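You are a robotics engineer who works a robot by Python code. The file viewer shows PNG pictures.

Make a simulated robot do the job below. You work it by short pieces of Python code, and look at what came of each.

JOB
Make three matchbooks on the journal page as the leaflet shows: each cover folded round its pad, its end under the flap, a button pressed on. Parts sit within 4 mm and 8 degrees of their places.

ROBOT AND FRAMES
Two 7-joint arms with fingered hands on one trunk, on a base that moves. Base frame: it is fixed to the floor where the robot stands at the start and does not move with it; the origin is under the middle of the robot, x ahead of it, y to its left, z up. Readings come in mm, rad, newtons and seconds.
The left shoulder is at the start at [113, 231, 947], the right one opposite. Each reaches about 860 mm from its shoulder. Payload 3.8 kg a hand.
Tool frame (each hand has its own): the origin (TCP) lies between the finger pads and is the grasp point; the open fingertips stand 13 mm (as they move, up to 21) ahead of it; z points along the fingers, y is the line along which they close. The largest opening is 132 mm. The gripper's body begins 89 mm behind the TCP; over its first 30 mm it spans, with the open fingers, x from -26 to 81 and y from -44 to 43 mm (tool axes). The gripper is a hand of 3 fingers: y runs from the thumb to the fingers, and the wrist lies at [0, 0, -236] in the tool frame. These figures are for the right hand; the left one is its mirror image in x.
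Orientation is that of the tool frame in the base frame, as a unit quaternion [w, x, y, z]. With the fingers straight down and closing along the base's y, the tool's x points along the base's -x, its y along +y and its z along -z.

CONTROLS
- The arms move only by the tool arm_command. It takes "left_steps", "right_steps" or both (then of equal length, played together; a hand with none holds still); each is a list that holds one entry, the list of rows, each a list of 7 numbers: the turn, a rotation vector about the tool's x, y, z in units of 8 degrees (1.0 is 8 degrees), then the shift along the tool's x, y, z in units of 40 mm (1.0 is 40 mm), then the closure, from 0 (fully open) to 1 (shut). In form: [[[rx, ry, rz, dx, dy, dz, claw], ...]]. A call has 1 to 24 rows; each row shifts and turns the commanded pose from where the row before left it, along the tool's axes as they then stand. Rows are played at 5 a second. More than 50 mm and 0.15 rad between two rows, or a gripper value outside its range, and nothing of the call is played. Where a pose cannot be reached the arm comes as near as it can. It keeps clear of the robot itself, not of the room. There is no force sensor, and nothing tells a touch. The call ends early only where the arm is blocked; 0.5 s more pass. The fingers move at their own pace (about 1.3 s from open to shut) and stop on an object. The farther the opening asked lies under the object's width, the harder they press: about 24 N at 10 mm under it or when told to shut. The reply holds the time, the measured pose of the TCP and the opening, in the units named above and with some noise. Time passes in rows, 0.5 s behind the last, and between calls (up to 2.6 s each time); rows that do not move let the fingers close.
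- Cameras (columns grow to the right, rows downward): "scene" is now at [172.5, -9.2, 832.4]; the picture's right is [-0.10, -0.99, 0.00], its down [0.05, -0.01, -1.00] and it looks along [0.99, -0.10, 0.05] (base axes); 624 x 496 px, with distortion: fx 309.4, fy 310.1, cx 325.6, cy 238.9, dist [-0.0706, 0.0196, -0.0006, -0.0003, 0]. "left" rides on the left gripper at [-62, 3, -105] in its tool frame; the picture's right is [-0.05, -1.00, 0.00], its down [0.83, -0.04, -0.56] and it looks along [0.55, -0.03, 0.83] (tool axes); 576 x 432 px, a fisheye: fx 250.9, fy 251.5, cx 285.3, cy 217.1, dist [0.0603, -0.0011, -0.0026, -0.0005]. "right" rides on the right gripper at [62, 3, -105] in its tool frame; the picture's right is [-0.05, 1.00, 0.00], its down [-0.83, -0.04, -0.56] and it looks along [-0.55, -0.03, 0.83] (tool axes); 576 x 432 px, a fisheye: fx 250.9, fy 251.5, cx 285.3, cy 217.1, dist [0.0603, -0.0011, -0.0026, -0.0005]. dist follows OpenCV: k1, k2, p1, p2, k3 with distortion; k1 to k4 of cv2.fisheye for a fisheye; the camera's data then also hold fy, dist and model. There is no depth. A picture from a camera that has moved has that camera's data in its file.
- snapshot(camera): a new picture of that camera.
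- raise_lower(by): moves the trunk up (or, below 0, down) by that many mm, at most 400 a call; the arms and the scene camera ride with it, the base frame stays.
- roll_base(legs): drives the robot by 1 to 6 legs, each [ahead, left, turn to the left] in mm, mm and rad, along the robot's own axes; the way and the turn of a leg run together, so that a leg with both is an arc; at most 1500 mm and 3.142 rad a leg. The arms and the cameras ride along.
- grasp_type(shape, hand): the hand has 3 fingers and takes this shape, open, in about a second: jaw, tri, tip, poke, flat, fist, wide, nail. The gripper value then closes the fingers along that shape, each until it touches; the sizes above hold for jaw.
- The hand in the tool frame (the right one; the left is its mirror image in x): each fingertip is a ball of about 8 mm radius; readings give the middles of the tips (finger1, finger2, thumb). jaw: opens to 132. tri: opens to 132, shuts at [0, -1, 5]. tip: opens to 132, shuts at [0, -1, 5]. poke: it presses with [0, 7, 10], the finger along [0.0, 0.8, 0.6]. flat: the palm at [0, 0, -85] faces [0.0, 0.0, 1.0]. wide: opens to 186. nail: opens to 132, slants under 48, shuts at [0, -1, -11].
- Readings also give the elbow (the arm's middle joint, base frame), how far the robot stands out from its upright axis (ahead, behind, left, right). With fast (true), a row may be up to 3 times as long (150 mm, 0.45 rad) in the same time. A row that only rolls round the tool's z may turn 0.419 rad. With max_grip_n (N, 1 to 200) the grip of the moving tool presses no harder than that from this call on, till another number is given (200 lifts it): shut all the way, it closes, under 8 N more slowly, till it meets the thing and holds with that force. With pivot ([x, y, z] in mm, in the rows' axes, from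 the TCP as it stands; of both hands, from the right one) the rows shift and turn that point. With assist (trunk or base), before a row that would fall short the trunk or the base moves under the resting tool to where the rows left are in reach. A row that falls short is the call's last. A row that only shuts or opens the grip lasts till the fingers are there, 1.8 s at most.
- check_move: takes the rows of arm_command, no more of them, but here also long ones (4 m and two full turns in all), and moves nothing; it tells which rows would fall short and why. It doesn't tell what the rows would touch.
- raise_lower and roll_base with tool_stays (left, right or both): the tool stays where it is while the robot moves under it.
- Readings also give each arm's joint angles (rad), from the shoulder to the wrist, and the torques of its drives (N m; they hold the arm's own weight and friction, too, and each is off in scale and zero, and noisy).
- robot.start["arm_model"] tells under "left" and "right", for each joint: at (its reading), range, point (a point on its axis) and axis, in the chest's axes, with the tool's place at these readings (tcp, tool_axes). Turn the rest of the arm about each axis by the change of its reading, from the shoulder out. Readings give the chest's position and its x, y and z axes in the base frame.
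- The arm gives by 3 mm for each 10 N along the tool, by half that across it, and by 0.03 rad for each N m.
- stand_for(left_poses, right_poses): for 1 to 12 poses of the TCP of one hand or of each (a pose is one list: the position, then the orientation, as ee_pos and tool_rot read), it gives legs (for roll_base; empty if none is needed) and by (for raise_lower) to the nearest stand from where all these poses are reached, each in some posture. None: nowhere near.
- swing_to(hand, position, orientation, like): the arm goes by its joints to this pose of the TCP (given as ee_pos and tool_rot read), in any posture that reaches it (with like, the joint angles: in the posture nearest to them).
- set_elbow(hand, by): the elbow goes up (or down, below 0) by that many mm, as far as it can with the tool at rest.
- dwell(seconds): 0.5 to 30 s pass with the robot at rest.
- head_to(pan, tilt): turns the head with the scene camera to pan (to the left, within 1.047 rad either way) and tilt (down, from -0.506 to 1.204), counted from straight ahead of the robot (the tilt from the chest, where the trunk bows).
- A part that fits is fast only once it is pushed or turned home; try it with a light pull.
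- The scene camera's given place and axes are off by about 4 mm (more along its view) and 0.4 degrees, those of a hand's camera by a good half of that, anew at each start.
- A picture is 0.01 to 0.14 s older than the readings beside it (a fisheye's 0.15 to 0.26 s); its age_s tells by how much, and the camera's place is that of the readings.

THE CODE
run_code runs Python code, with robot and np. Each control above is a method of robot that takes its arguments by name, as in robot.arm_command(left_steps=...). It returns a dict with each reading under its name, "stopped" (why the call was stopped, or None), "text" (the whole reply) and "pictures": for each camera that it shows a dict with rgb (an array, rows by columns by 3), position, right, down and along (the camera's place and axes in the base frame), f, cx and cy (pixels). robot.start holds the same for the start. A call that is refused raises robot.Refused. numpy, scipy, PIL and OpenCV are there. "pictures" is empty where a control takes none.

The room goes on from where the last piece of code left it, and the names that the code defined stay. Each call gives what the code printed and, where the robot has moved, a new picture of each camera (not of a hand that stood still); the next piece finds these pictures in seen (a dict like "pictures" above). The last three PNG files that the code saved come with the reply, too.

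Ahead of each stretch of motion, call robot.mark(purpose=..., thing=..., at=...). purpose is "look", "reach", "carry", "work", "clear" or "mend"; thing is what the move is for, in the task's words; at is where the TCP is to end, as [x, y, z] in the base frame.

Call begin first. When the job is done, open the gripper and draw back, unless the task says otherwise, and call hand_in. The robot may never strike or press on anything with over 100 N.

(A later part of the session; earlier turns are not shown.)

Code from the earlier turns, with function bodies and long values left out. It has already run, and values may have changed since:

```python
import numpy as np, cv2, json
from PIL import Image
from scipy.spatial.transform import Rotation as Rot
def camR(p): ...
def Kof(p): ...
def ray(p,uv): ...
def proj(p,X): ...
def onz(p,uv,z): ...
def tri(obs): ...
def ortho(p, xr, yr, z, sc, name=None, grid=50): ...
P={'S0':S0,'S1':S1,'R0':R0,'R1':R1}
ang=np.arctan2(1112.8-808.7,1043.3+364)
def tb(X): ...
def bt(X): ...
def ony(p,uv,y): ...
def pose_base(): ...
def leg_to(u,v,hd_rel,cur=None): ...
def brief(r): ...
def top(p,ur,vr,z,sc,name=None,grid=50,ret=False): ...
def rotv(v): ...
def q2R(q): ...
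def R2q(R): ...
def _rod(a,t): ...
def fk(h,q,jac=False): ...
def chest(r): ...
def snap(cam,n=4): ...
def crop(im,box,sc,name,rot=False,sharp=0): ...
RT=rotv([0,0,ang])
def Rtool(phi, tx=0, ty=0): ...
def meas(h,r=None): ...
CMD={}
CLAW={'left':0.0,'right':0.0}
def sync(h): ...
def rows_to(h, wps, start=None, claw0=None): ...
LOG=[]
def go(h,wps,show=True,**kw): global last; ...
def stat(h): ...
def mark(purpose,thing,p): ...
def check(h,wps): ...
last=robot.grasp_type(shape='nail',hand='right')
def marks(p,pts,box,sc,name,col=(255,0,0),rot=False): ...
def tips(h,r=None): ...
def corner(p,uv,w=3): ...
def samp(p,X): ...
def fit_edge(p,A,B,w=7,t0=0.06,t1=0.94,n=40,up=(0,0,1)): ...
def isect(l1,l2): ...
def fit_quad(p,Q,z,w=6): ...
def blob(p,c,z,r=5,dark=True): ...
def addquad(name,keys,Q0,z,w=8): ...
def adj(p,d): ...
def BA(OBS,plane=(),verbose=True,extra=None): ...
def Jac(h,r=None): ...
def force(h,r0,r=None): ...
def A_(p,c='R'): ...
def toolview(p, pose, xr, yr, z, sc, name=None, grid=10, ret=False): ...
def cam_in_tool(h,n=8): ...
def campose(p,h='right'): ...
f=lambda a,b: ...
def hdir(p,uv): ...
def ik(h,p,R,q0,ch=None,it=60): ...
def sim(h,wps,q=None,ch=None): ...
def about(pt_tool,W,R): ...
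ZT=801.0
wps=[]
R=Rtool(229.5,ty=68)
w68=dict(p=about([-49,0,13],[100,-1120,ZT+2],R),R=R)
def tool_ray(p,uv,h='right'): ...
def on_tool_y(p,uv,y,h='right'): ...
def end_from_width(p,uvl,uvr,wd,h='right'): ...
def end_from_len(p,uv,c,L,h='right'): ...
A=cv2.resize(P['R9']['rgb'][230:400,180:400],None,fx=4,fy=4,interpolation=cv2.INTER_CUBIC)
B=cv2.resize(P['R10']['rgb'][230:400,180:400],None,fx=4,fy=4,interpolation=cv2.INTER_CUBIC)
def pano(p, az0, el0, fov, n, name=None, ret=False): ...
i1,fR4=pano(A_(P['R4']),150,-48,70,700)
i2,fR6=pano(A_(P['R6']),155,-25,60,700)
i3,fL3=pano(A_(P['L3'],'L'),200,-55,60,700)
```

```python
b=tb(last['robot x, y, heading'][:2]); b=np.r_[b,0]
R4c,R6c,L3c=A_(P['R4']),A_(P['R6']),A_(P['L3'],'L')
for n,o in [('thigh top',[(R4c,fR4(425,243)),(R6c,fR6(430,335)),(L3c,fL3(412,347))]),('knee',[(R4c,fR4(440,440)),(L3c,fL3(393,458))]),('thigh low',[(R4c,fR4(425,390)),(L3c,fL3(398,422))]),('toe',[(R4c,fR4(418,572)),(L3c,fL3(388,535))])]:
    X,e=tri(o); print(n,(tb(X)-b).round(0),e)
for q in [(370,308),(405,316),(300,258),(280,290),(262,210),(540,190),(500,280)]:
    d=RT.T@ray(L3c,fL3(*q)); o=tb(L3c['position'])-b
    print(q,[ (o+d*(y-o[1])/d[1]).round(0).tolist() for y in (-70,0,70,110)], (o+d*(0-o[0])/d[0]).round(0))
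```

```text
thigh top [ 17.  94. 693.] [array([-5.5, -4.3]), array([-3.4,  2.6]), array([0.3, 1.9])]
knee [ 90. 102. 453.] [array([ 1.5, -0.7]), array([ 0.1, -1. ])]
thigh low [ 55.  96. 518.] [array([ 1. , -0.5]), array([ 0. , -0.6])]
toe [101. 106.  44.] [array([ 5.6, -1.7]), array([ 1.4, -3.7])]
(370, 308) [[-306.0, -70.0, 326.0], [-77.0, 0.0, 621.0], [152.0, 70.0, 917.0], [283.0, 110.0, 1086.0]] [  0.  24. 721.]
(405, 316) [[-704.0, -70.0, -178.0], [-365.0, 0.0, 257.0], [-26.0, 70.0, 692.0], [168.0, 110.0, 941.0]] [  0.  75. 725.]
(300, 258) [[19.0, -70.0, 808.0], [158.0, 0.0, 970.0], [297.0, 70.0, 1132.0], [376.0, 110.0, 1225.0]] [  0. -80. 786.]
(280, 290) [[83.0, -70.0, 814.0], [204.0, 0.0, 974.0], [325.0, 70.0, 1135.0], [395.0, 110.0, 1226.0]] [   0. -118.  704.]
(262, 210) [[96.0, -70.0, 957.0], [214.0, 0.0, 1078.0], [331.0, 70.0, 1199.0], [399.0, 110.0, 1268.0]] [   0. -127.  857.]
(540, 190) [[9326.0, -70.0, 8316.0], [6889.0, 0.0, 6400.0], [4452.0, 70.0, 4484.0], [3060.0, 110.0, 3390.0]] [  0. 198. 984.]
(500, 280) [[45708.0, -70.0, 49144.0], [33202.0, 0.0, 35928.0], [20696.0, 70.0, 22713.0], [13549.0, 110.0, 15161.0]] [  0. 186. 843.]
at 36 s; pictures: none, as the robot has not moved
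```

```python
def nrows(h,w,st):
    p,R=st; rv=Rot.from_matrix(R.T@w.get('R',R)).as_rotvec()
    return max(w.get('n',1),int(np.ceil(np.linalg.norm(np.array(w.get('p',p),float)-p)/w.get('step',42))),int(np.ceil(np.linalg.norm(rv)/0.14)))
def rows2(wl,wr):
    st={h:CMD[h] for h in('left','right')}; cl=dict(CLAW); out={'left':[],'right':[]}
    for a,b in zip(wl,wr):
        n=max(nrows('left',a,st['left']),nrows('right',b,st['right']))
        for h,w in(('left',a),('right',b)):
            r_,st[h],cl[h]=rows_to(h,[dict(w,n=n)],st[h],cl[h]); out[h]+=r_
    return out,st,cl
def go2(wl,wr,**kw):
    global last
    out,st,cl=rows2(wl,wr); N=len(out['left']); sz=int(np.ceil(N/np.ceil(N/24)))
    for i in range(0,N,sz):
        last=robot.arm_command(left_steps=[out['left'][i:i+sz]],right_steps=[out['right'][i:i+sz]],**kw); LOG.append(last)
        if last['stopped']:
            print('STOPPED',last['stopped'])
            for h in out: sync(h); CLAW[h]=out[h][min(i+sz,N)-1][6]; stat(h)
            return
    CMD.update(st); CLAW.update(cl); stat('left'); stat('right')
def check2(wl,wr):
    out,_,_=rows2(wl,wr); print(len(out['left']),'rows')
    return robot.check_move(left_steps=[out['left'][:24]],right_steps=[out['right'][:24]])['text']
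def lerp(h,w,n=6,st=None):
    p,R=st or CMD[h]; rv=Rot.from_matrix(R.T@w['R']).as_rotvec()
    return [dict(p=p+(np.array(w['p'])-p)*i/n,R=R@rotv(rv*i/n)) for i in range(1,n+1)]
def Ranvil(roll): return Rtool(0,ty=-90)@rotv([0,0,np.radians(roll)])
print(Ranvil(6))
wl=[dict(p=[80,-935,1066],R=Ranvil(6),c=1-119/132)]; wr=[dict(p=[80,-1060,1113],R=Rtool(90))]
q=sim('left',lerp('left',wl[0])+[dict(p=[80,-1029,1066]),dict(p=[80,-1029,1128])]); sim('right',lerp('right',wr[0]))
print(check2(wl,wr))
```

```text
[[ 0.105  0.995  0.   ]
 [ 0.    -0.    -1.   ]
 [-0.995  0.105 -0.   ]]
[ 125. -770. 1251.] q [ 2.06  1.18 -1.18  1.64 -1.11  1.66 -0.75] e 0.0 elbow [ -78. -498. 1355.] wrist [  80. -720. 1478.]
[ 116. -803. 1214.] q [ 1.87  1.33 -1.09  1.95 -1.17  1.28 -0.87] e 0.0 elbow [-100. -453. 1319.] wrist [  42. -699. 1413.]
[ 107. -836. 1177.] q [ 1.64  1.43 -1.03  2.16 -1.26  0.86 -1.07] e 0.0 elbow [-120. -423. 1281.] wrist [  23. -680. 1333.]
[  98. -869. 1140.] q [ 1.37  1.41 -1.01  2.24 -1.29  0.48 -1.44] e 0.1 elbow [-123. -410. 1233.] wrist [  24. -670. 1244.]
[  89. -902. 1103.] q [ 0.98  1.19 -0.8   2.16 -1.04  0.4  -2.17] e 0.0 elbow [-111. -421. 1127.] wrist [  44. -675. 1153.]
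[  80. -935. 1066.] q [ 0.71  0.8  -0.59  1.94 -0.89  0.7  -2.81] e 0.0 elbow [-117. -483. 1000.] wrist [  80. -699. 1066.]
[   80 -1029  1066] q [ 0.89  0.65 -0.79  1.88 -1.05  0.51 -2.69] e 0.0 elbow [ -68. -540. 1005.] wrist [  80. -793. 1066.]
[   80 -1029  1128] q [ 1.03  0.72 -0.8   1.95 -1.06  0.45 -2.51] e 0.1 elbow [ -43. -531. 1051.] wrist [  80. -793. 1128.]
[  113. -1143.   936.] q [ 1.8   0.92 -1.76  2.01  1.35 -1.59 -1.9 ] e 0.1 elbow [   -8. -1293.  1265.] wrist [   64. -1032.  1138.]
[  107. -1127.   971.] q [ 1.83  0.93 -1.66  1.95  1.53 -1.64 -1.63] e 0.0 elbow [  -11. -1293.  1278.] wrist [   83. -1025.  1183.]
[  100. -1110.  1006.] q [ 1.87  0.96 -1.58  1.9   1.69 -1.67 -1.35] e 0.0 elbow [  -17. -1297.  1291.] wrist [   96. -1028.  1228.]
[   93. -1093.  1042.] q [ 1.91  1.   -1.52  1.87  1.83 -1.66 -1.05] e 0.0 elbow [  -27. -1305.  1306.] wrist [  101. -1037.  1271.]
[   87. -1077.  1078.] q [ 1.96  1.06 -1.47  1.86  1.94 -1.62 -0.73] e 0.0 elbow [  -40. -1315.  1322.] wrist [   95. -1049.  1312.]
[   80. -1060.  1113.] q [ 2.02  1.11 -1.44  1.89  2.01 -1.56 -0.38] e 0.0 elbow [  -56. -1326.  1339.] wrist [   80. -1060.  1349.]
16 rows
every row is in reach
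left fingertips at the last pose, as now bent (base frame): [[1157.0, -523.0, 1085.0], [1160.0, -522.0, 1061.0], [1013.0, -553.0, 1058.0]]
right fingertips at the last pose, as now bent (base frame): [[1089.0, -614.0, 1109.0], [1113.0, -609.0, 1109.0], [1119.0, -697.0, 1110.0]]
at 36 s; pictures: scene
```

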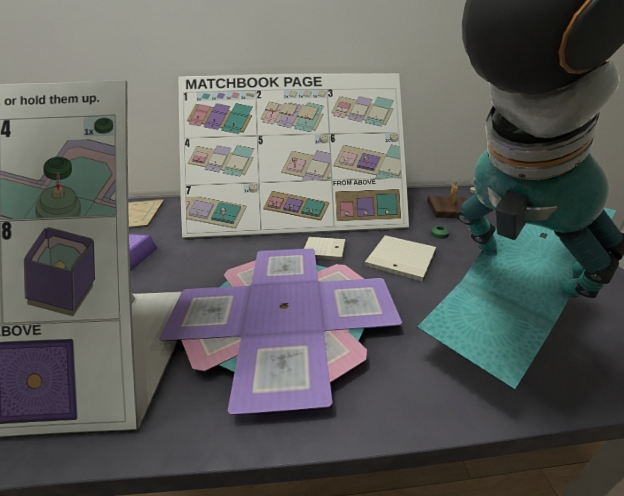

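```python
mark('carry','teal cover',[80,-1060,1133])
go2([dict(p=[80,-940,1086],R=Ranvil(6),c=1-119/132)],[dict(p=[80,-1060,1133],R=Rtool(90))])
last=robot.head_to(pan=-0.3,tilt=0.0)
P['L11']=snap('left',2); P['S11']=snap('scene',2); P['R11']=snap('right',2)
```

```text
t 39.5 left tcp [  82.1 -939.5 1086.3] err [2.1 0.5 0.3] roterr [ 0.   0.1 -0.2] open 119.0 tips [[-12.0, 66.9, 4.7], [12.0, 67.2, 5.0], [0.0, -68.0, 3.8]] 
   q [0.761, 0.812, -0.602, 1.953, -0.892, 0.675, -2.761] tau [11.44, 5.07, 7.07, 2.71, 0.63, -0.34, -0.08] elbow [-105. -481. 1014.] chest [-336. -918. 1181.]
t 39.5 right tcp [   79.7 -1059.3  1133.5] err [-0.3  0.7  0.5] roterr [-0.2  0.1 -0.1] open 70.8 tips [[12.1, 44.0, 4.4], [-11.8, 43.8, 5.3], [-0.2, -43.0, 3.6]] 
   q [2.063, 1.114, -1.452, 1.85, 2.056, -1.593, -0.407] tau [12.44, 2.23, 6.23, -0.83, -0.24, 0.08, 0.13] elbow [  -62. -1321.  1352.] chest [-336. -918. 1181.]
at 41 s; pictures: scene, right, left
```

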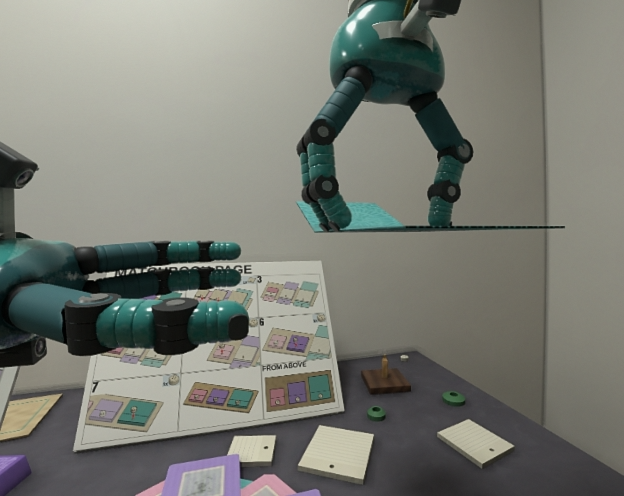

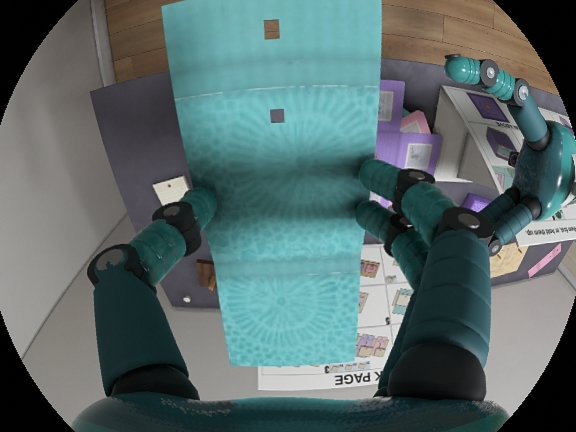

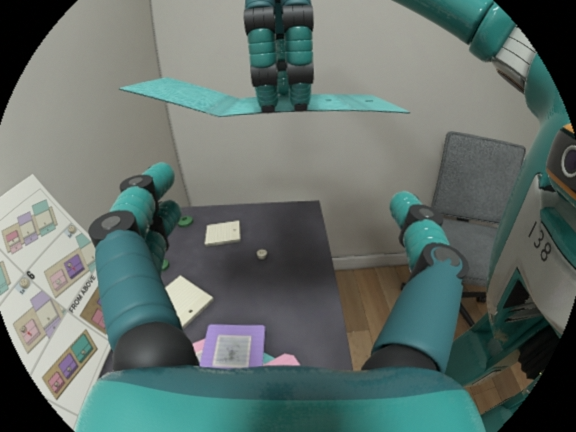

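```python
mark('work','teal cover',[79,-1029,1148])
ZC=1120.0
def anv(hb,a,u0=78.5,v0=-1029,zc=ZC,roll=6): return dict(p=[u0,v0,zc+hb+6],R=Ranvil(roll),c=1-(2*a-17)/132,step=14)
go('left',[dict(anv(-40,68),step=35),anv(-8,68),anv(7,67),dict(anv(16,61),n=2)])
P['L12']=snap('left',2)
crop(P['L12']['rgb'],(90,0,490,300),3.5,'a.png')
```

```text
t 43.2 left tcp [   79.6 -1030.1  1144.5] err [ 1.1 -1.1  2.5] roterr [-0.1  0.  -0. ] open 85.3 tips [[-12.1, 41.9, 6.9], [12.0, 46.0, 8.2], [-0.5, -39.3, 6.0]] 
   q [1.07, 0.733, -0.812, 1.948, -1.051, 0.436, -2.471] tau [13.31, 3.64, 6.52, 3.09, 0.47, -0.18, -0.04] elbow [ -38. -531. 1065.] chest [-336. -918. 1181.]
at 43 s; pictures: scene, left, a.png
```

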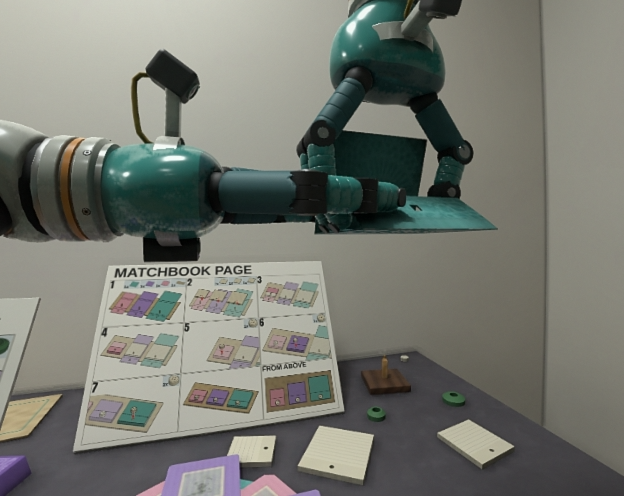

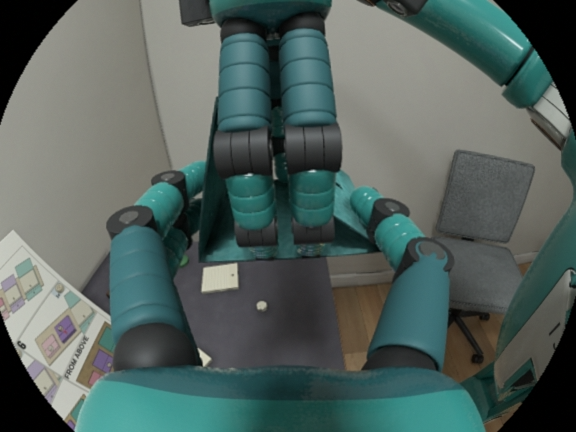

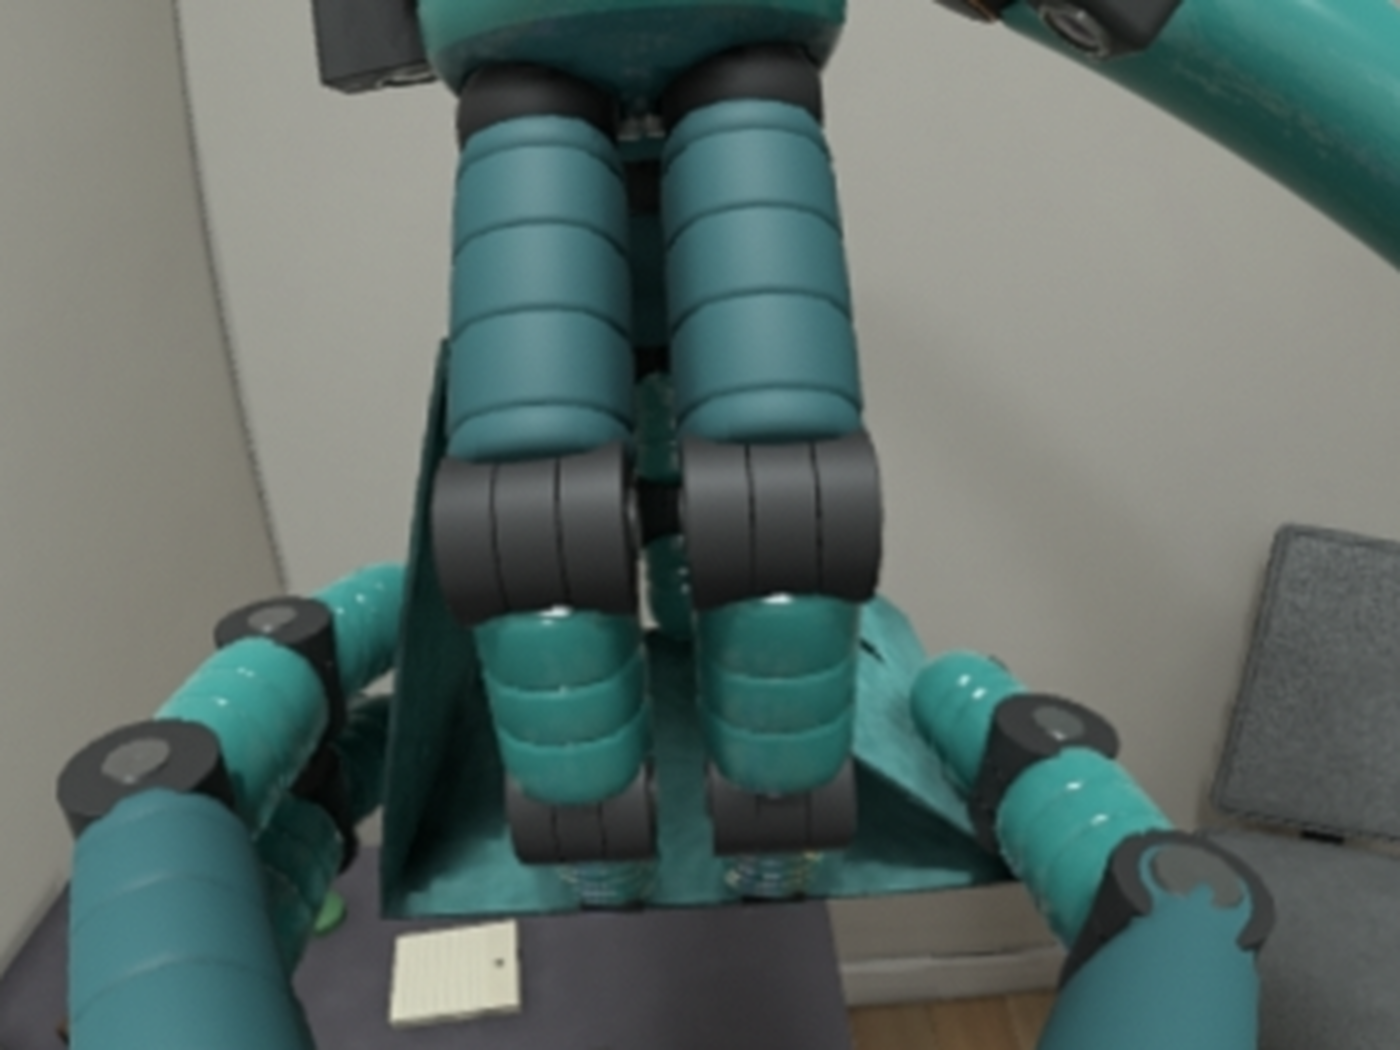

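```python
P['R12']=snap('right',2)
mark('clear','teal cover',[79,-950,1120])
go('left',[dict(p=[78.5,-1029,1136],c=0.0,n=4),dict(p=[78.5,-1020,1122],n=1),dict(p=[78.5,-945,1120],n=2)])
P['L13']=snap('left',2); P['R13']=snap('right',2)
Image.fromarray(np.hstack([P['R12']['rgb'],P['R13']['rgb']])).save('b.png')
crop(P['L13']['rgb'],(130,20,440,220),4.5,'a.png')
```

```text
t 45.1 left tcp [  79.9 -944.3 1119.4] err [ 1.4  0.7 -0.6] roterr [ 0.1  0.1 -0.1] open 131.8 tips [[-11.7, 74.3, 5.3], [11.9, 73.7, 4.7], [-0.3, -76.2, 4.5]] 
   q [0.838, 0.85, -0.609, 1.995, -0.895, 0.628, -2.66] tau [11.95, 4.75, 6.92, 1.75, 0.6, -0.41, -0.12] elbow [ -91. -477. 1037.] chest [-336. -918. 1181.]
at 45 s; pictures: scene, left, b.png, a.png
```

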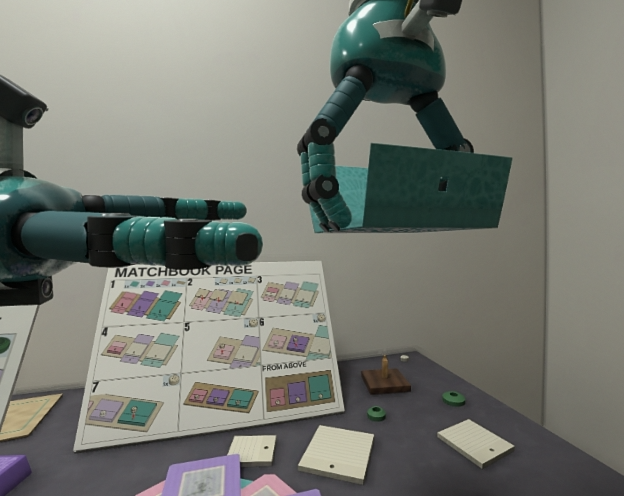

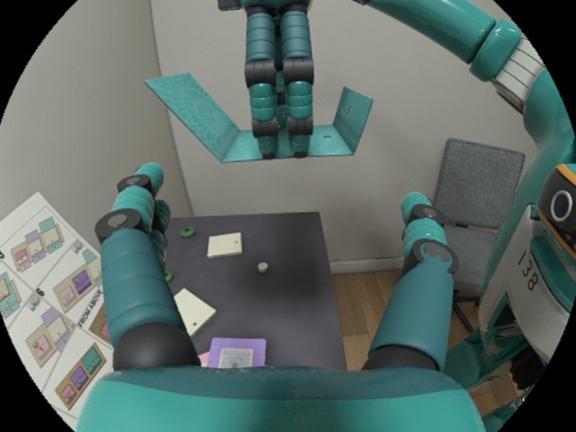

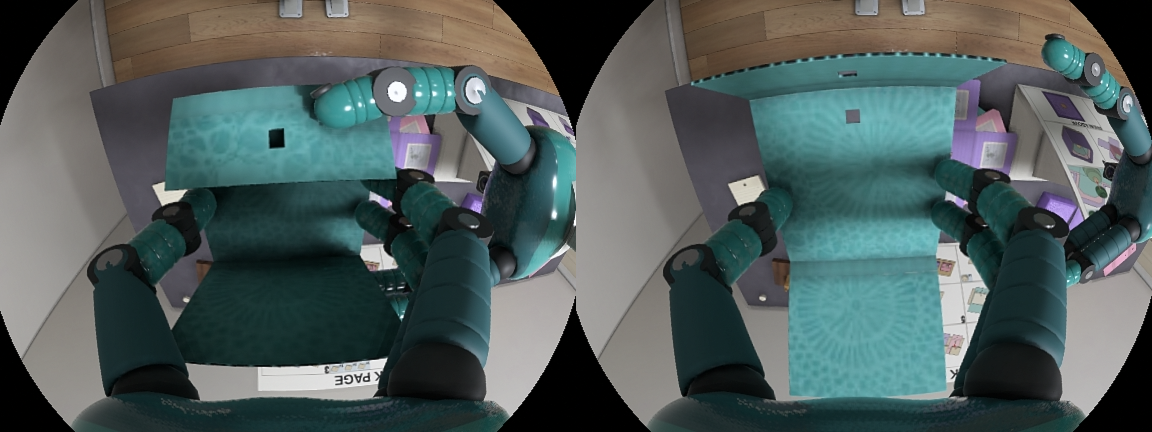

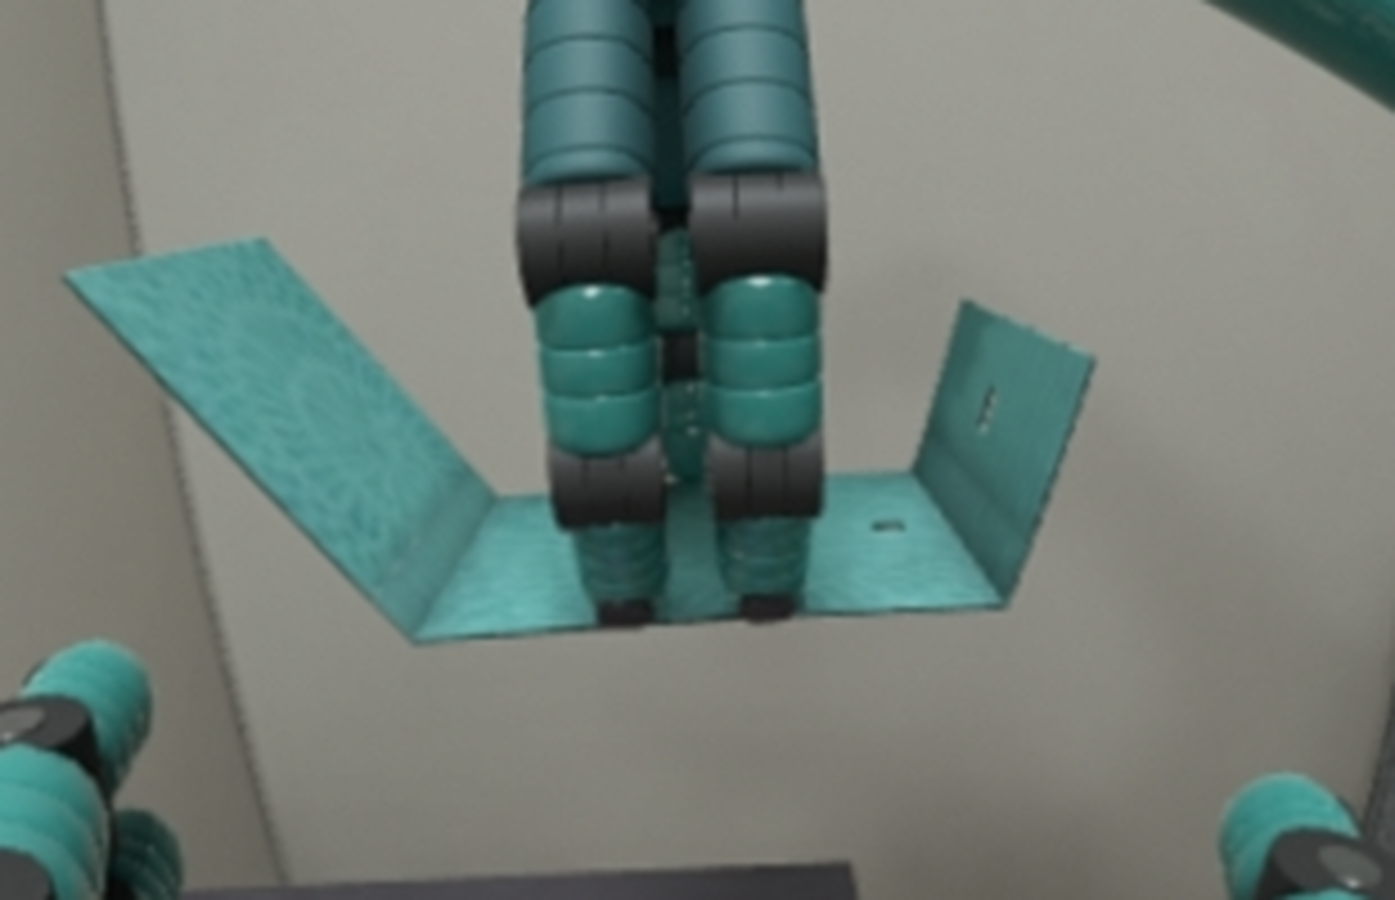

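```python
def onv(p,uv,v):
    d=RT.T@ray(p,uv); o=tb(p['position']); return o+d*(v-o[1])/d[1]
def onu(p,uv,u):
    d=RT.T@ray(p,uv); o=tb(p['position']); return o+d*(u-o[0])/d[0]
Lc=A_(P['L13'],'L'); f=lambda a,b:(130+a/4.5-.5,20+b/4.5-.5)
X=np.array([onv(Lc,f(*q),-1014) for q in [(67,275),(415,642),(1006,607),(1095,358)]]); print(X.round(1))
for i,j in((0,1),(1,2),(3,2)):
    d=X[i]-X[j]; print(np.linalg.norm(d).round(1),np.degrees(np.arctan2(d[2],abs(d[0]))).round(1))
print('loaded',end_from_len(P['R12'],(285,366),np.array([-49,13.]),85),end_from_width(P['R12'],(165,190),(396,179),94))
print('rest',end_from_len(P['R13'],(290,396),np.array([-49,13.]),86),end_from_width(P['R13'],(116,84),(430,60),94))
im,fP=pano(A_(P['L11'],'L'),-150,-40,80,1000,'a.png')
print(tb(P['L11']['position']))
```

```text
[[  176.7 -1014.   1186.4]
 [  129.1 -1014.   1118.6]
 [   31.4 -1014.   1119.8]
 [   19.5 -1014.   1160.6]]
82.8 54.9
97.7 -0.7
42.5 73.7
loaded (array([-126.233,  -22.497]), np.float64(24.68382812988263)) [ 17.488  -2.558 -15.088]
rest (array([-104.737,  -52.493]), np.float64(49.601211216226844)) [ 62.388  -2.549 -28.556]
[  80.512 -837.09  1148.7  ]
at 45 s; pictures: a.png
```

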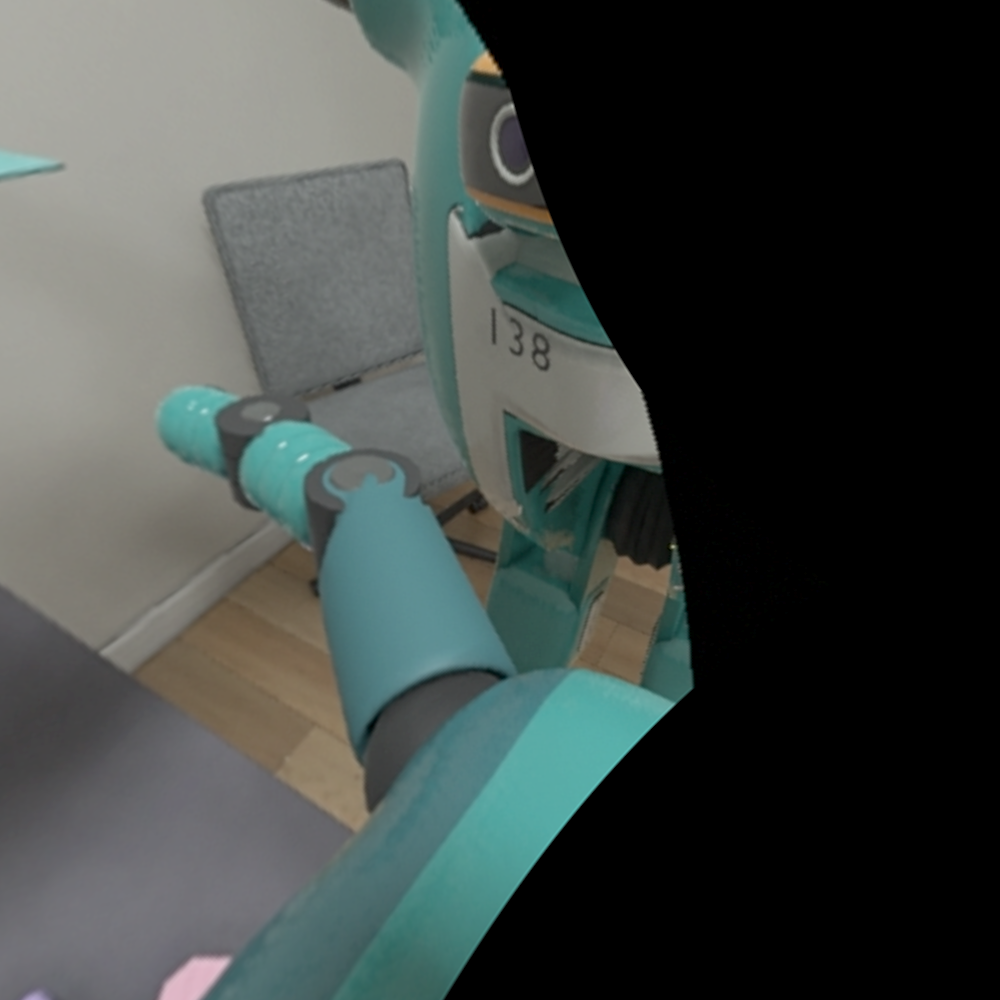

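```python
Lc=A_(P['L11'],'L'); b=np.r_[tb(last['robot x, y, heading'][:2]),0]
for q in [(520,520),(505,412),(560,440),(620,460),(455,210),(555,545)]:
    print(q,[(onv(Lc,fP(*q),b[1]+y)-b).round(0).tolist() for y in(0,-55,-65,-75,-90)])
print([(onv(L3c,fL3(370,308),b[1]+y)-b).round(0).tolist() for y in(55,65,75)])
def chest_at(u,v,hd,z=1181.5,pitch=0.133,dx=-15):
    h_=ang+np.radians(hd); Rz=rotv([0,0,h_]); return np.r_[bt([u,v]),z]+Rz@np.array([dx,0,0]), Rz@rotv([0,pitch,0])
def clear_leaf(pts,tcp=None):
    # distance of arm axis from the front leaflet (plate from bottom (36,808) to top (197,1066), v -358..-782)
    segs=[pts[1]+(pts[3]-pts[1])*t for t in np.linspace(0,1,15)]+[pts[3]+(pts[5]-pts[3])*t for t in np.linspace(0,1,15)]
    if tcp is not None: segs+=[pts[5]+(np.array(tcp)-pts[5])*t for t in np.linspace(0,.6,8)]
    S=np.array(segs); a=np.array([36,808.]); d=np.array([161,258.]); t=np.clip(((S[:,[0,2]]-a)@d)/(d@d),0,1)
    dd=np.linalg.norm(S[:,[0,2]]-a-t[:,None]*d,axis=1); dv=np.maximum(0,np.maximum(S[:,1]+358,-782-S[:,1]))
    return np.hypot(dd,dv).min()
def simst(h,wps,st,q=None):
    q=last[h+'_joint angles'] if q is None else q; ch=chest_at(*st)
    for w in wps:
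        q,e,pts=ik(h,w['p'],w['R'],q,ch)
        print(np.round(w['p'],0),'q',q.round(2),'e',round(e,1),'elbow',pts[3].round(0),'wrist',pts[5].round(0),'sh',pts[1].round(0),'leaf',round(clear_leaf(pts,w['p'])))
    return q
for st in [(-170,-500,30),(-190,-520,45)]:
    print(st)
    simst('right',[dict(p=[300,-560,1133],R=Rtool(96.7)),dict(p=[450,-560,1000],R=Rtool(96.7)),dict(p=[516,-556,817],R=Rtool(96.7)),dict(p=[500,-450,817],R=Rtool(96.7)),dict(p=[490,-362,817],R=Rtool(96.7)),dict(p=[345,-483,817],R=Rtool(83))],st)
```

```text
(520, 520) [[238.0, 0.0, 984.0], [132.0, -55.0, 877.0], [113.0, -65.0, 858.0], [94.0, -75.0, 838.0], [65.0, -90.0, 809.0]]
(505, 412) [[252.0, 0.0, 1043.0], [154.0, -55.0, 974.0], [136.0, -65.0, 962.0], [119.0, -75.0, 949.0], [92.0, -90.0, 931.0]]
(560, 440) [[203.0, 0.0, 1003.0], [74.0, -55.0, 908.0], [51.0, -65.0, 891.0], [27.0, -75.0, 874.0], [-8.0, -90.0, 848.0]]
(620, 460) [[107.0, 0.0, 932.0], [-85.0, -55.0, 790.0], [-120.0, -65.0, 765.0], [-154.0, -75.0, 739.0], [-207.0, -90.0, 700.0]]
(455, 210) [[276.0, 0.0, 1111.0], [195.0, -55.0, 1087.0], [180.0, -65.0, 1082.0], [165.0, -75.0, 1078.0], [143.0, -90.0, 1071.0]]
(555, 545) [[199.0, 0.0, 936.0], [67.0, -55.0, 798.0], [43.0, -65.0, 773.0], [19.0, -75.0, 748.0], [-17.0, -90.0, 710.0]]
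[[103.0, 55.0, 854.0], [135.0, 65.0, 896.0], [168.0, 75.0, 938.0]]
(-170, -500, 30)
[ 300 -560 1133] q [ 2.03  1.53 -1.51  1.98  2.03 -1.65 -0.29] e 0.0 elbow [ 222. -847. 1334.] wrist [ 300. -560. 1369.] sh [ -30. -690. 1204.] leaf 192
[ 450 -560 1000] q [ 1.73  1.32 -1.63  1.49  1.85 -1.4  -0.68] e 0.0 elbow [ 268. -794. 1277.] wrist [ 450. -560. 1236.] sh [ -28. -690. 1199.] leaf 186
[ 516 -556  817] q [ 1.42  0.98 -1.67  0.96  1.86 -1.14 -0.95] e 0.1 elbow [ 294. -720. 1169.] wrist [ 516. -556. 1053.] sh [ -28. -692. 1193.] leaf 110
[ 500 -450  817] q [ 1.48  0.72 -1.66  0.77  1.85 -1.2  -0.86] e 0.0 elbow [ 289. -636. 1154.] wrist [ 500. -450. 1053.] sh [ -28. -692. 1194.] leaf 100
[ 490 -362  817] q [ 1.49  0.35 -1.58  0.25  1.83 -1.3  -0.99] e 4.5 elbow [ 244. -530. 1124.] wrist [ 484. -366. 1054.] sh [ -28. -692. 1194.] leaf 69
code27:13: RuntimeWarning: divide by zero encountered in scalar divide
  q=np.clip(q+dq*min(1,0.3/np.abs(dq).max()),rg[:,0],rg[:,1])
[ 345 -483  817] q [ 1.5   0.35 -2.31  0.25  2.6  -1.45 -0.87] e 107.4 elbow [ 247. -543. 1109.] wrist [ 492. -400. 1014.] sh [ -28. -692. 1194.] leaf 56
(-190, -520, 45)
[ 300 -560 1133] q [ 2.04  1.85 -1.52  2.09  2.02 -1.72 -0.23] e 0.1 elbow [ 241. -847. 1311.] wrist [ 300. -560. 1369.] sh [  -6. -667. 1204.] leaf 192
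[ 450 -560 1000] q [ 1.75  1.67 -1.74  1.64  1.86 -1.37 -0.64] e 0.2 elbow [ 278. -799. 1288.] wrist [ 450. -560. 1236.] sh [  -4. -667. 1199.] leaf 187
[ 516 -556  817] q [ 1.39  1.33 -1.83  1.18  1.97 -1.   -0.89] e 0.0 elbow [ 317. -720. 1205.] wrist [ 516. -556. 1053.] sh [  -3. -669. 1192.] leaf 134
[ 500 -450  817] q [ 1.46  1.1  -1.82  1.05  1.96 -1.06 -0.76] e 0.0 elbow [ 320. -646. 1190.] wrist [ 500. -450. 1053.] sh [  -3. -669. 1193.] leaf 125
[ 490 -362  817] q [ 1.48  0.84 -1.79  0.77  1.99 -1.14 -0.76] e 0.0 elbow [ 303. -567. 1165.] wrist [ 490. -362. 1053.] sh [  -3. -669. 1194.] leaf 109
[ 345 -483  817] q [ 1.63  1.34 -2.04  1.86  1.61 -0.86  0.12] e 0.1 elbow [ 314. -709. 1247.] wrist [ 345. -483. 1053.] sh [  -3. -668. 1197.] leaf 144
at 45 s; pictures: none, as the robot has not moved
```

```python
def drive(stands,**kw):
    global last
    cur=pose_base(); legs=[]; b0=cur.copy()
    for u,v,hd in stands:
        lg,cur=leg_to(u,v,np.radians(hd),cur); legs.append(lg)
    last=robot.roll_base(legs=legs,**kw); LOG.append(last); b1=pose_base()
    for h in('left','right'): sync(h)
    brief(last)
def ride(p,st):
    b=pose_base(); Rz=rotv([0,0,np.radians(st[2])-(b[2]-ang)]); return np.r_[st[0],st[1],0]+Rz@(np.array(p)-np.r_[tb(b[:2]),0])
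ST=(-190,-520,45)
mark('carry','teal cover',ride(CMD['right'][0],ST))
drive([(-310,-600,45),ST])
```

```text
t 49.8 stopped None base uv [-188.4 -516.8] hd 44.6 chest z 1181.3 out [485.0, 280.0, 514.0, 472.0]
  left tcp [ 113.2 -255.3 1120.6] open 131.8 jaw q [0.84, 0.848, -0.609, 1.993, -0.897, 0.63, -2.66] elbow [-340.  -44. 1033.]
  right tcp [ 192.4 -335.5 1133.3] open 71.3 nail q [2.065, 1.117, -1.45, 1.859, 2.051, -1.59, -0.401] elbow [ 281. -625. 1353.]
at 50 s; pictures: scene, right, left
```

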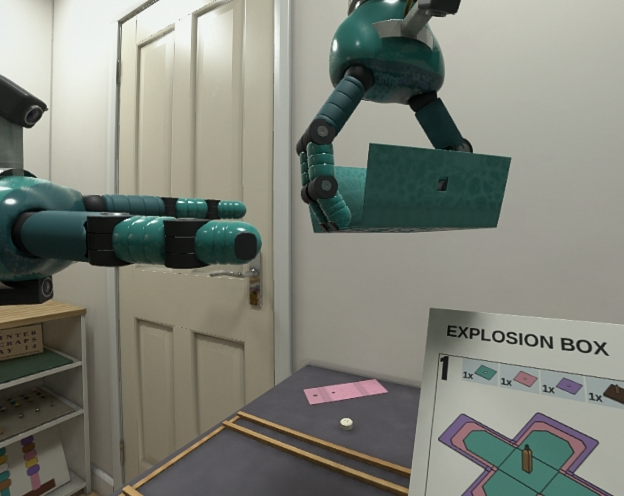

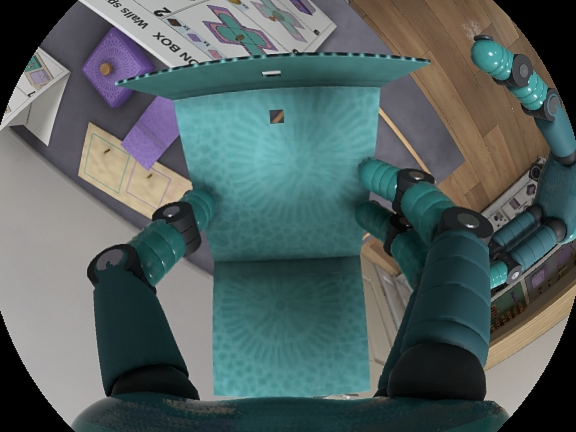

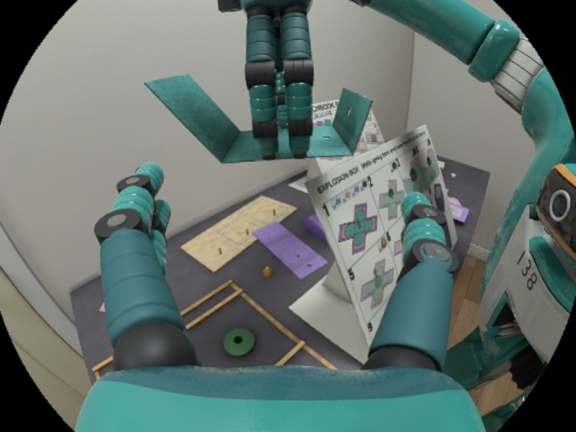

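```python
P['L14']=snap('left',3); P['R14']=snap('right',2)
mark('carry','teal cover',[516,-556,845])
go('right',[dict(p=[370,-400,1060],R=Rtool(110)),dict(p=[490,-445,900],R=Rtool(96.7))])
P['R15']=snap('right',3)
top(A_(P['R15']),(380,630),(-660,-280),803.5,3.5,'a.png',20)
top(A_(P['L14'],'L'),(230,630),(-700,-250),803.5,2.5,'b.png',50)
```

```text
t 52.3 right tcp [ 491.1 -446.4  900.6] err [ 1.1 -1.4  0.6] roterr [-0.  -0.2 -0. ] open 71.3 tips [[12.1, 44.0, 4.4], [-11.8, 43.8, 5.3], [-0.2, -43.0, 3.6]] 
   q [1.527, 1.234, -1.651, 1.218, 1.843, -1.243, -0.656] tau [14.86, 5.72, 5.91, 0.22, -0.26, 0.07, 0.14] elbow [ 320. -676. 1223.] chest [-200. -528. 1181.]
at 52 s; pictures: scene, right, a.png, b.png
```

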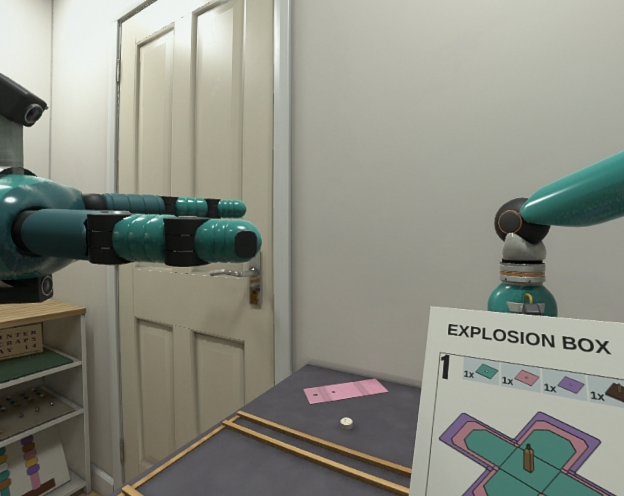

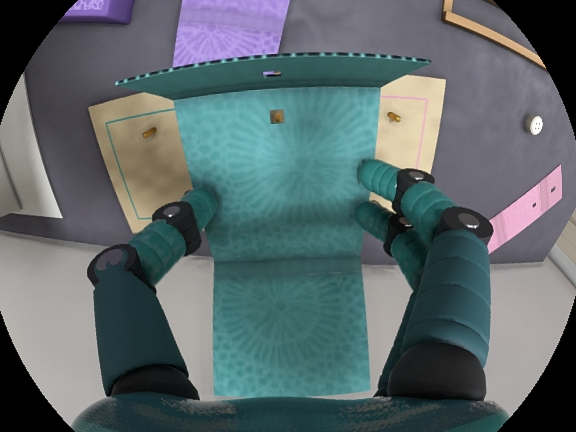

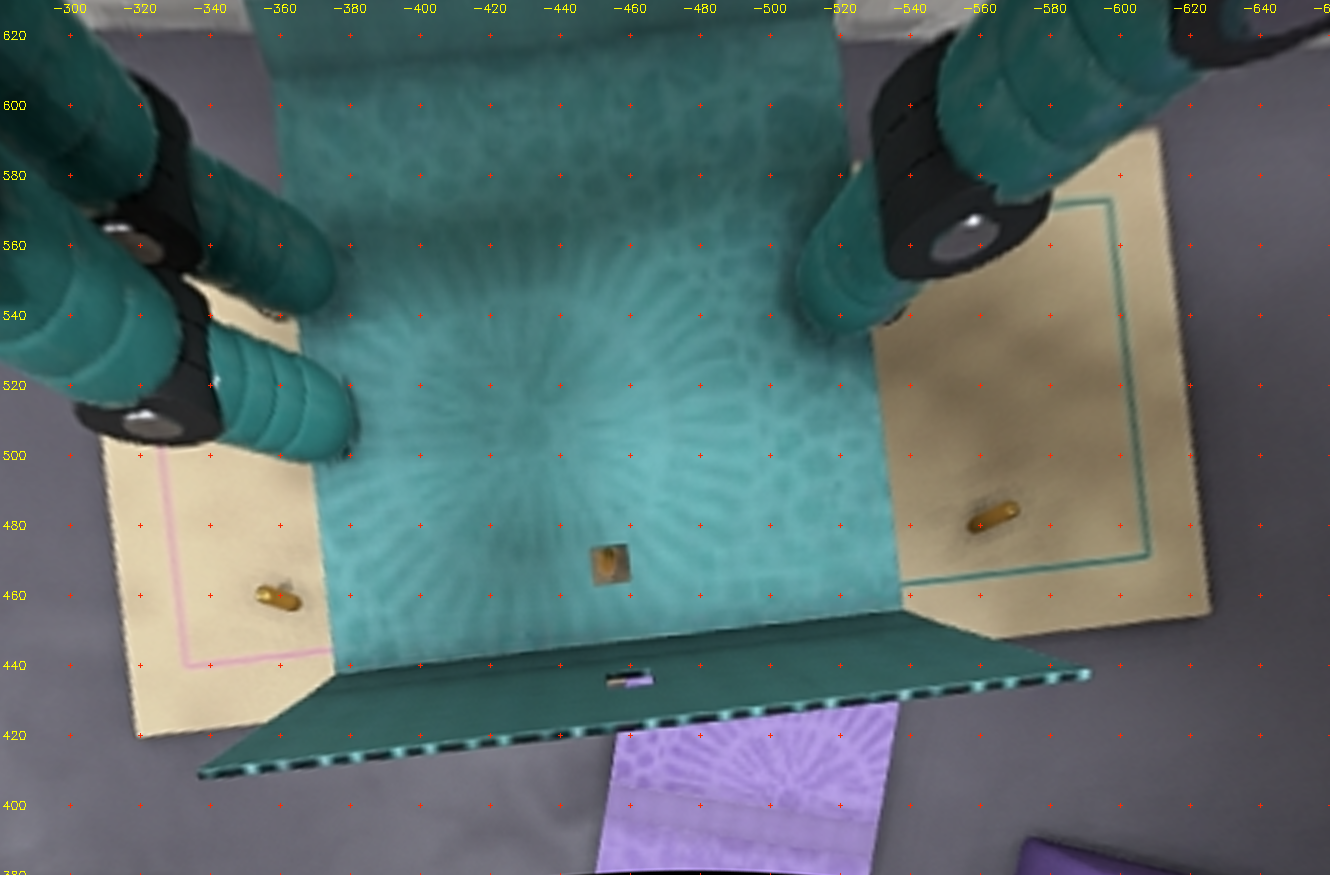

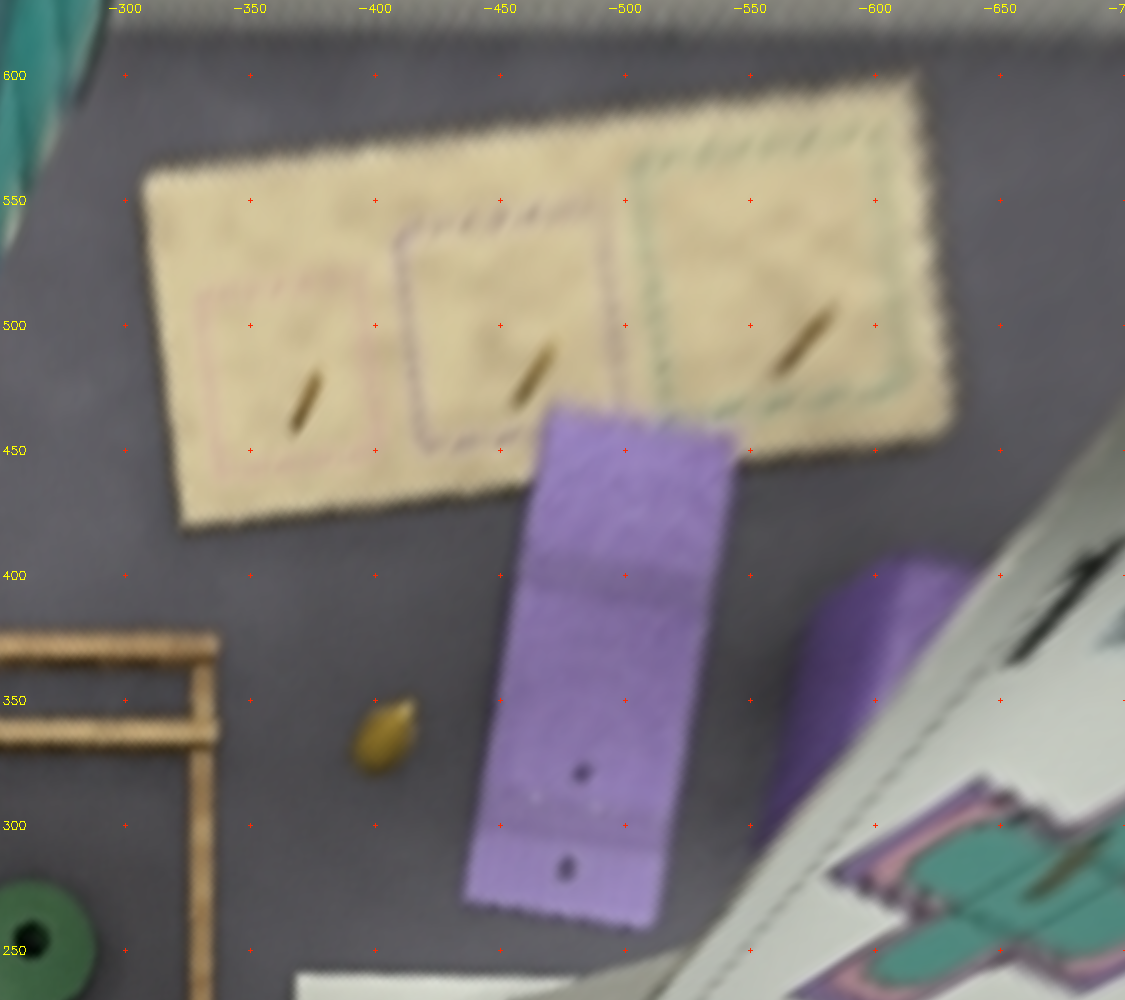

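```python
def blob_tool(p,xy,z,r=6,h='right'):
    pose=campose(p,h); pc=A_(p,h[0].upper()); c=np.array(xy,float)
    for it in range(3):
        g=np.arange(-r,r+.01,0.2); U,V=np.meshgrid(g,g,indexing='ij')
        I=samp(pc,pose[0]+np.stack([c[0]+U,c[1]+V,np.full(U.shape,z)],-1)@pose[1].T); rr=np.hypot(U,V)
        bg=np.median(I[(rr>r*0.85)&(rr<=r)],0); dd=np.linalg.norm(I-bg,axis=-1)*(rr<=r); w=np.clip(dd-0.3*dd.max(),0,0.2*dd.max())
        c=c+np.array([(w*U).sum(),(w*V).sum()])/w.sum()
    return np.r_[c,z]
hole=blob_tool(P['R13'],(37.5,-3),13); print(hole,blob_tool(P['R7'],(37.5,-3),13))
po=campose(P['R15']); hw=po[0]+po[1]@hole; print(po[0],hw)
PIN={'teal':np.array([480.3,-559.3]),'purple':np.array([468.3,-454.3]),'pink':np.array([457.8,-363.5])}
PA=6.63
d=PIN['teal']-hw[:2]; tgt=np.r_[CMD['right'][0][:2]+d,843]; print(tgt)
go('right',[dict(p=tgt+[0,8,22],R=Rtool(90+PA)),dict(p=tgt,step=12)])
P['R16']=snap('right',3); P['L16']=snap('left',2)
toolview(A_(P['R16']),campose(P['R16']),(22,54),(-19,13),13,25,'a.png',4)
crop(P['L16']['rgb'],(200,130,340,260),7,'b.png')
```

```text
[37.509 -2.755 13.   ] [37.505 -2.764 13.   ]
[ 489.127 -445.954  900.67 ] [ 452.196 -452.872  887.562]
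[ 518.104 -551.428  843.   ]
t 53.7 right tcp [ 518.1 -552.4  842.2] err [ 0.  -1.  -0.8] roterr [-0.  -0.3  0.1] open 71.3 tips [[12.1, 44.0, 4.4], [-11.8, 43.8, 5.3], [-0.2, -43.0, 3.6]] 
   q [1.342, 1.365, -1.662, 1.199, 1.878, -1.1, -0.86] tau [12.49, 7.22, 5.64, -0.6, -0.21, 0.0, 0.06] elbow [ 313. -732. 1205.] chest [-201. -528. 1182.]
at 54 s; pictures: scene, right, a.png, b.png
```

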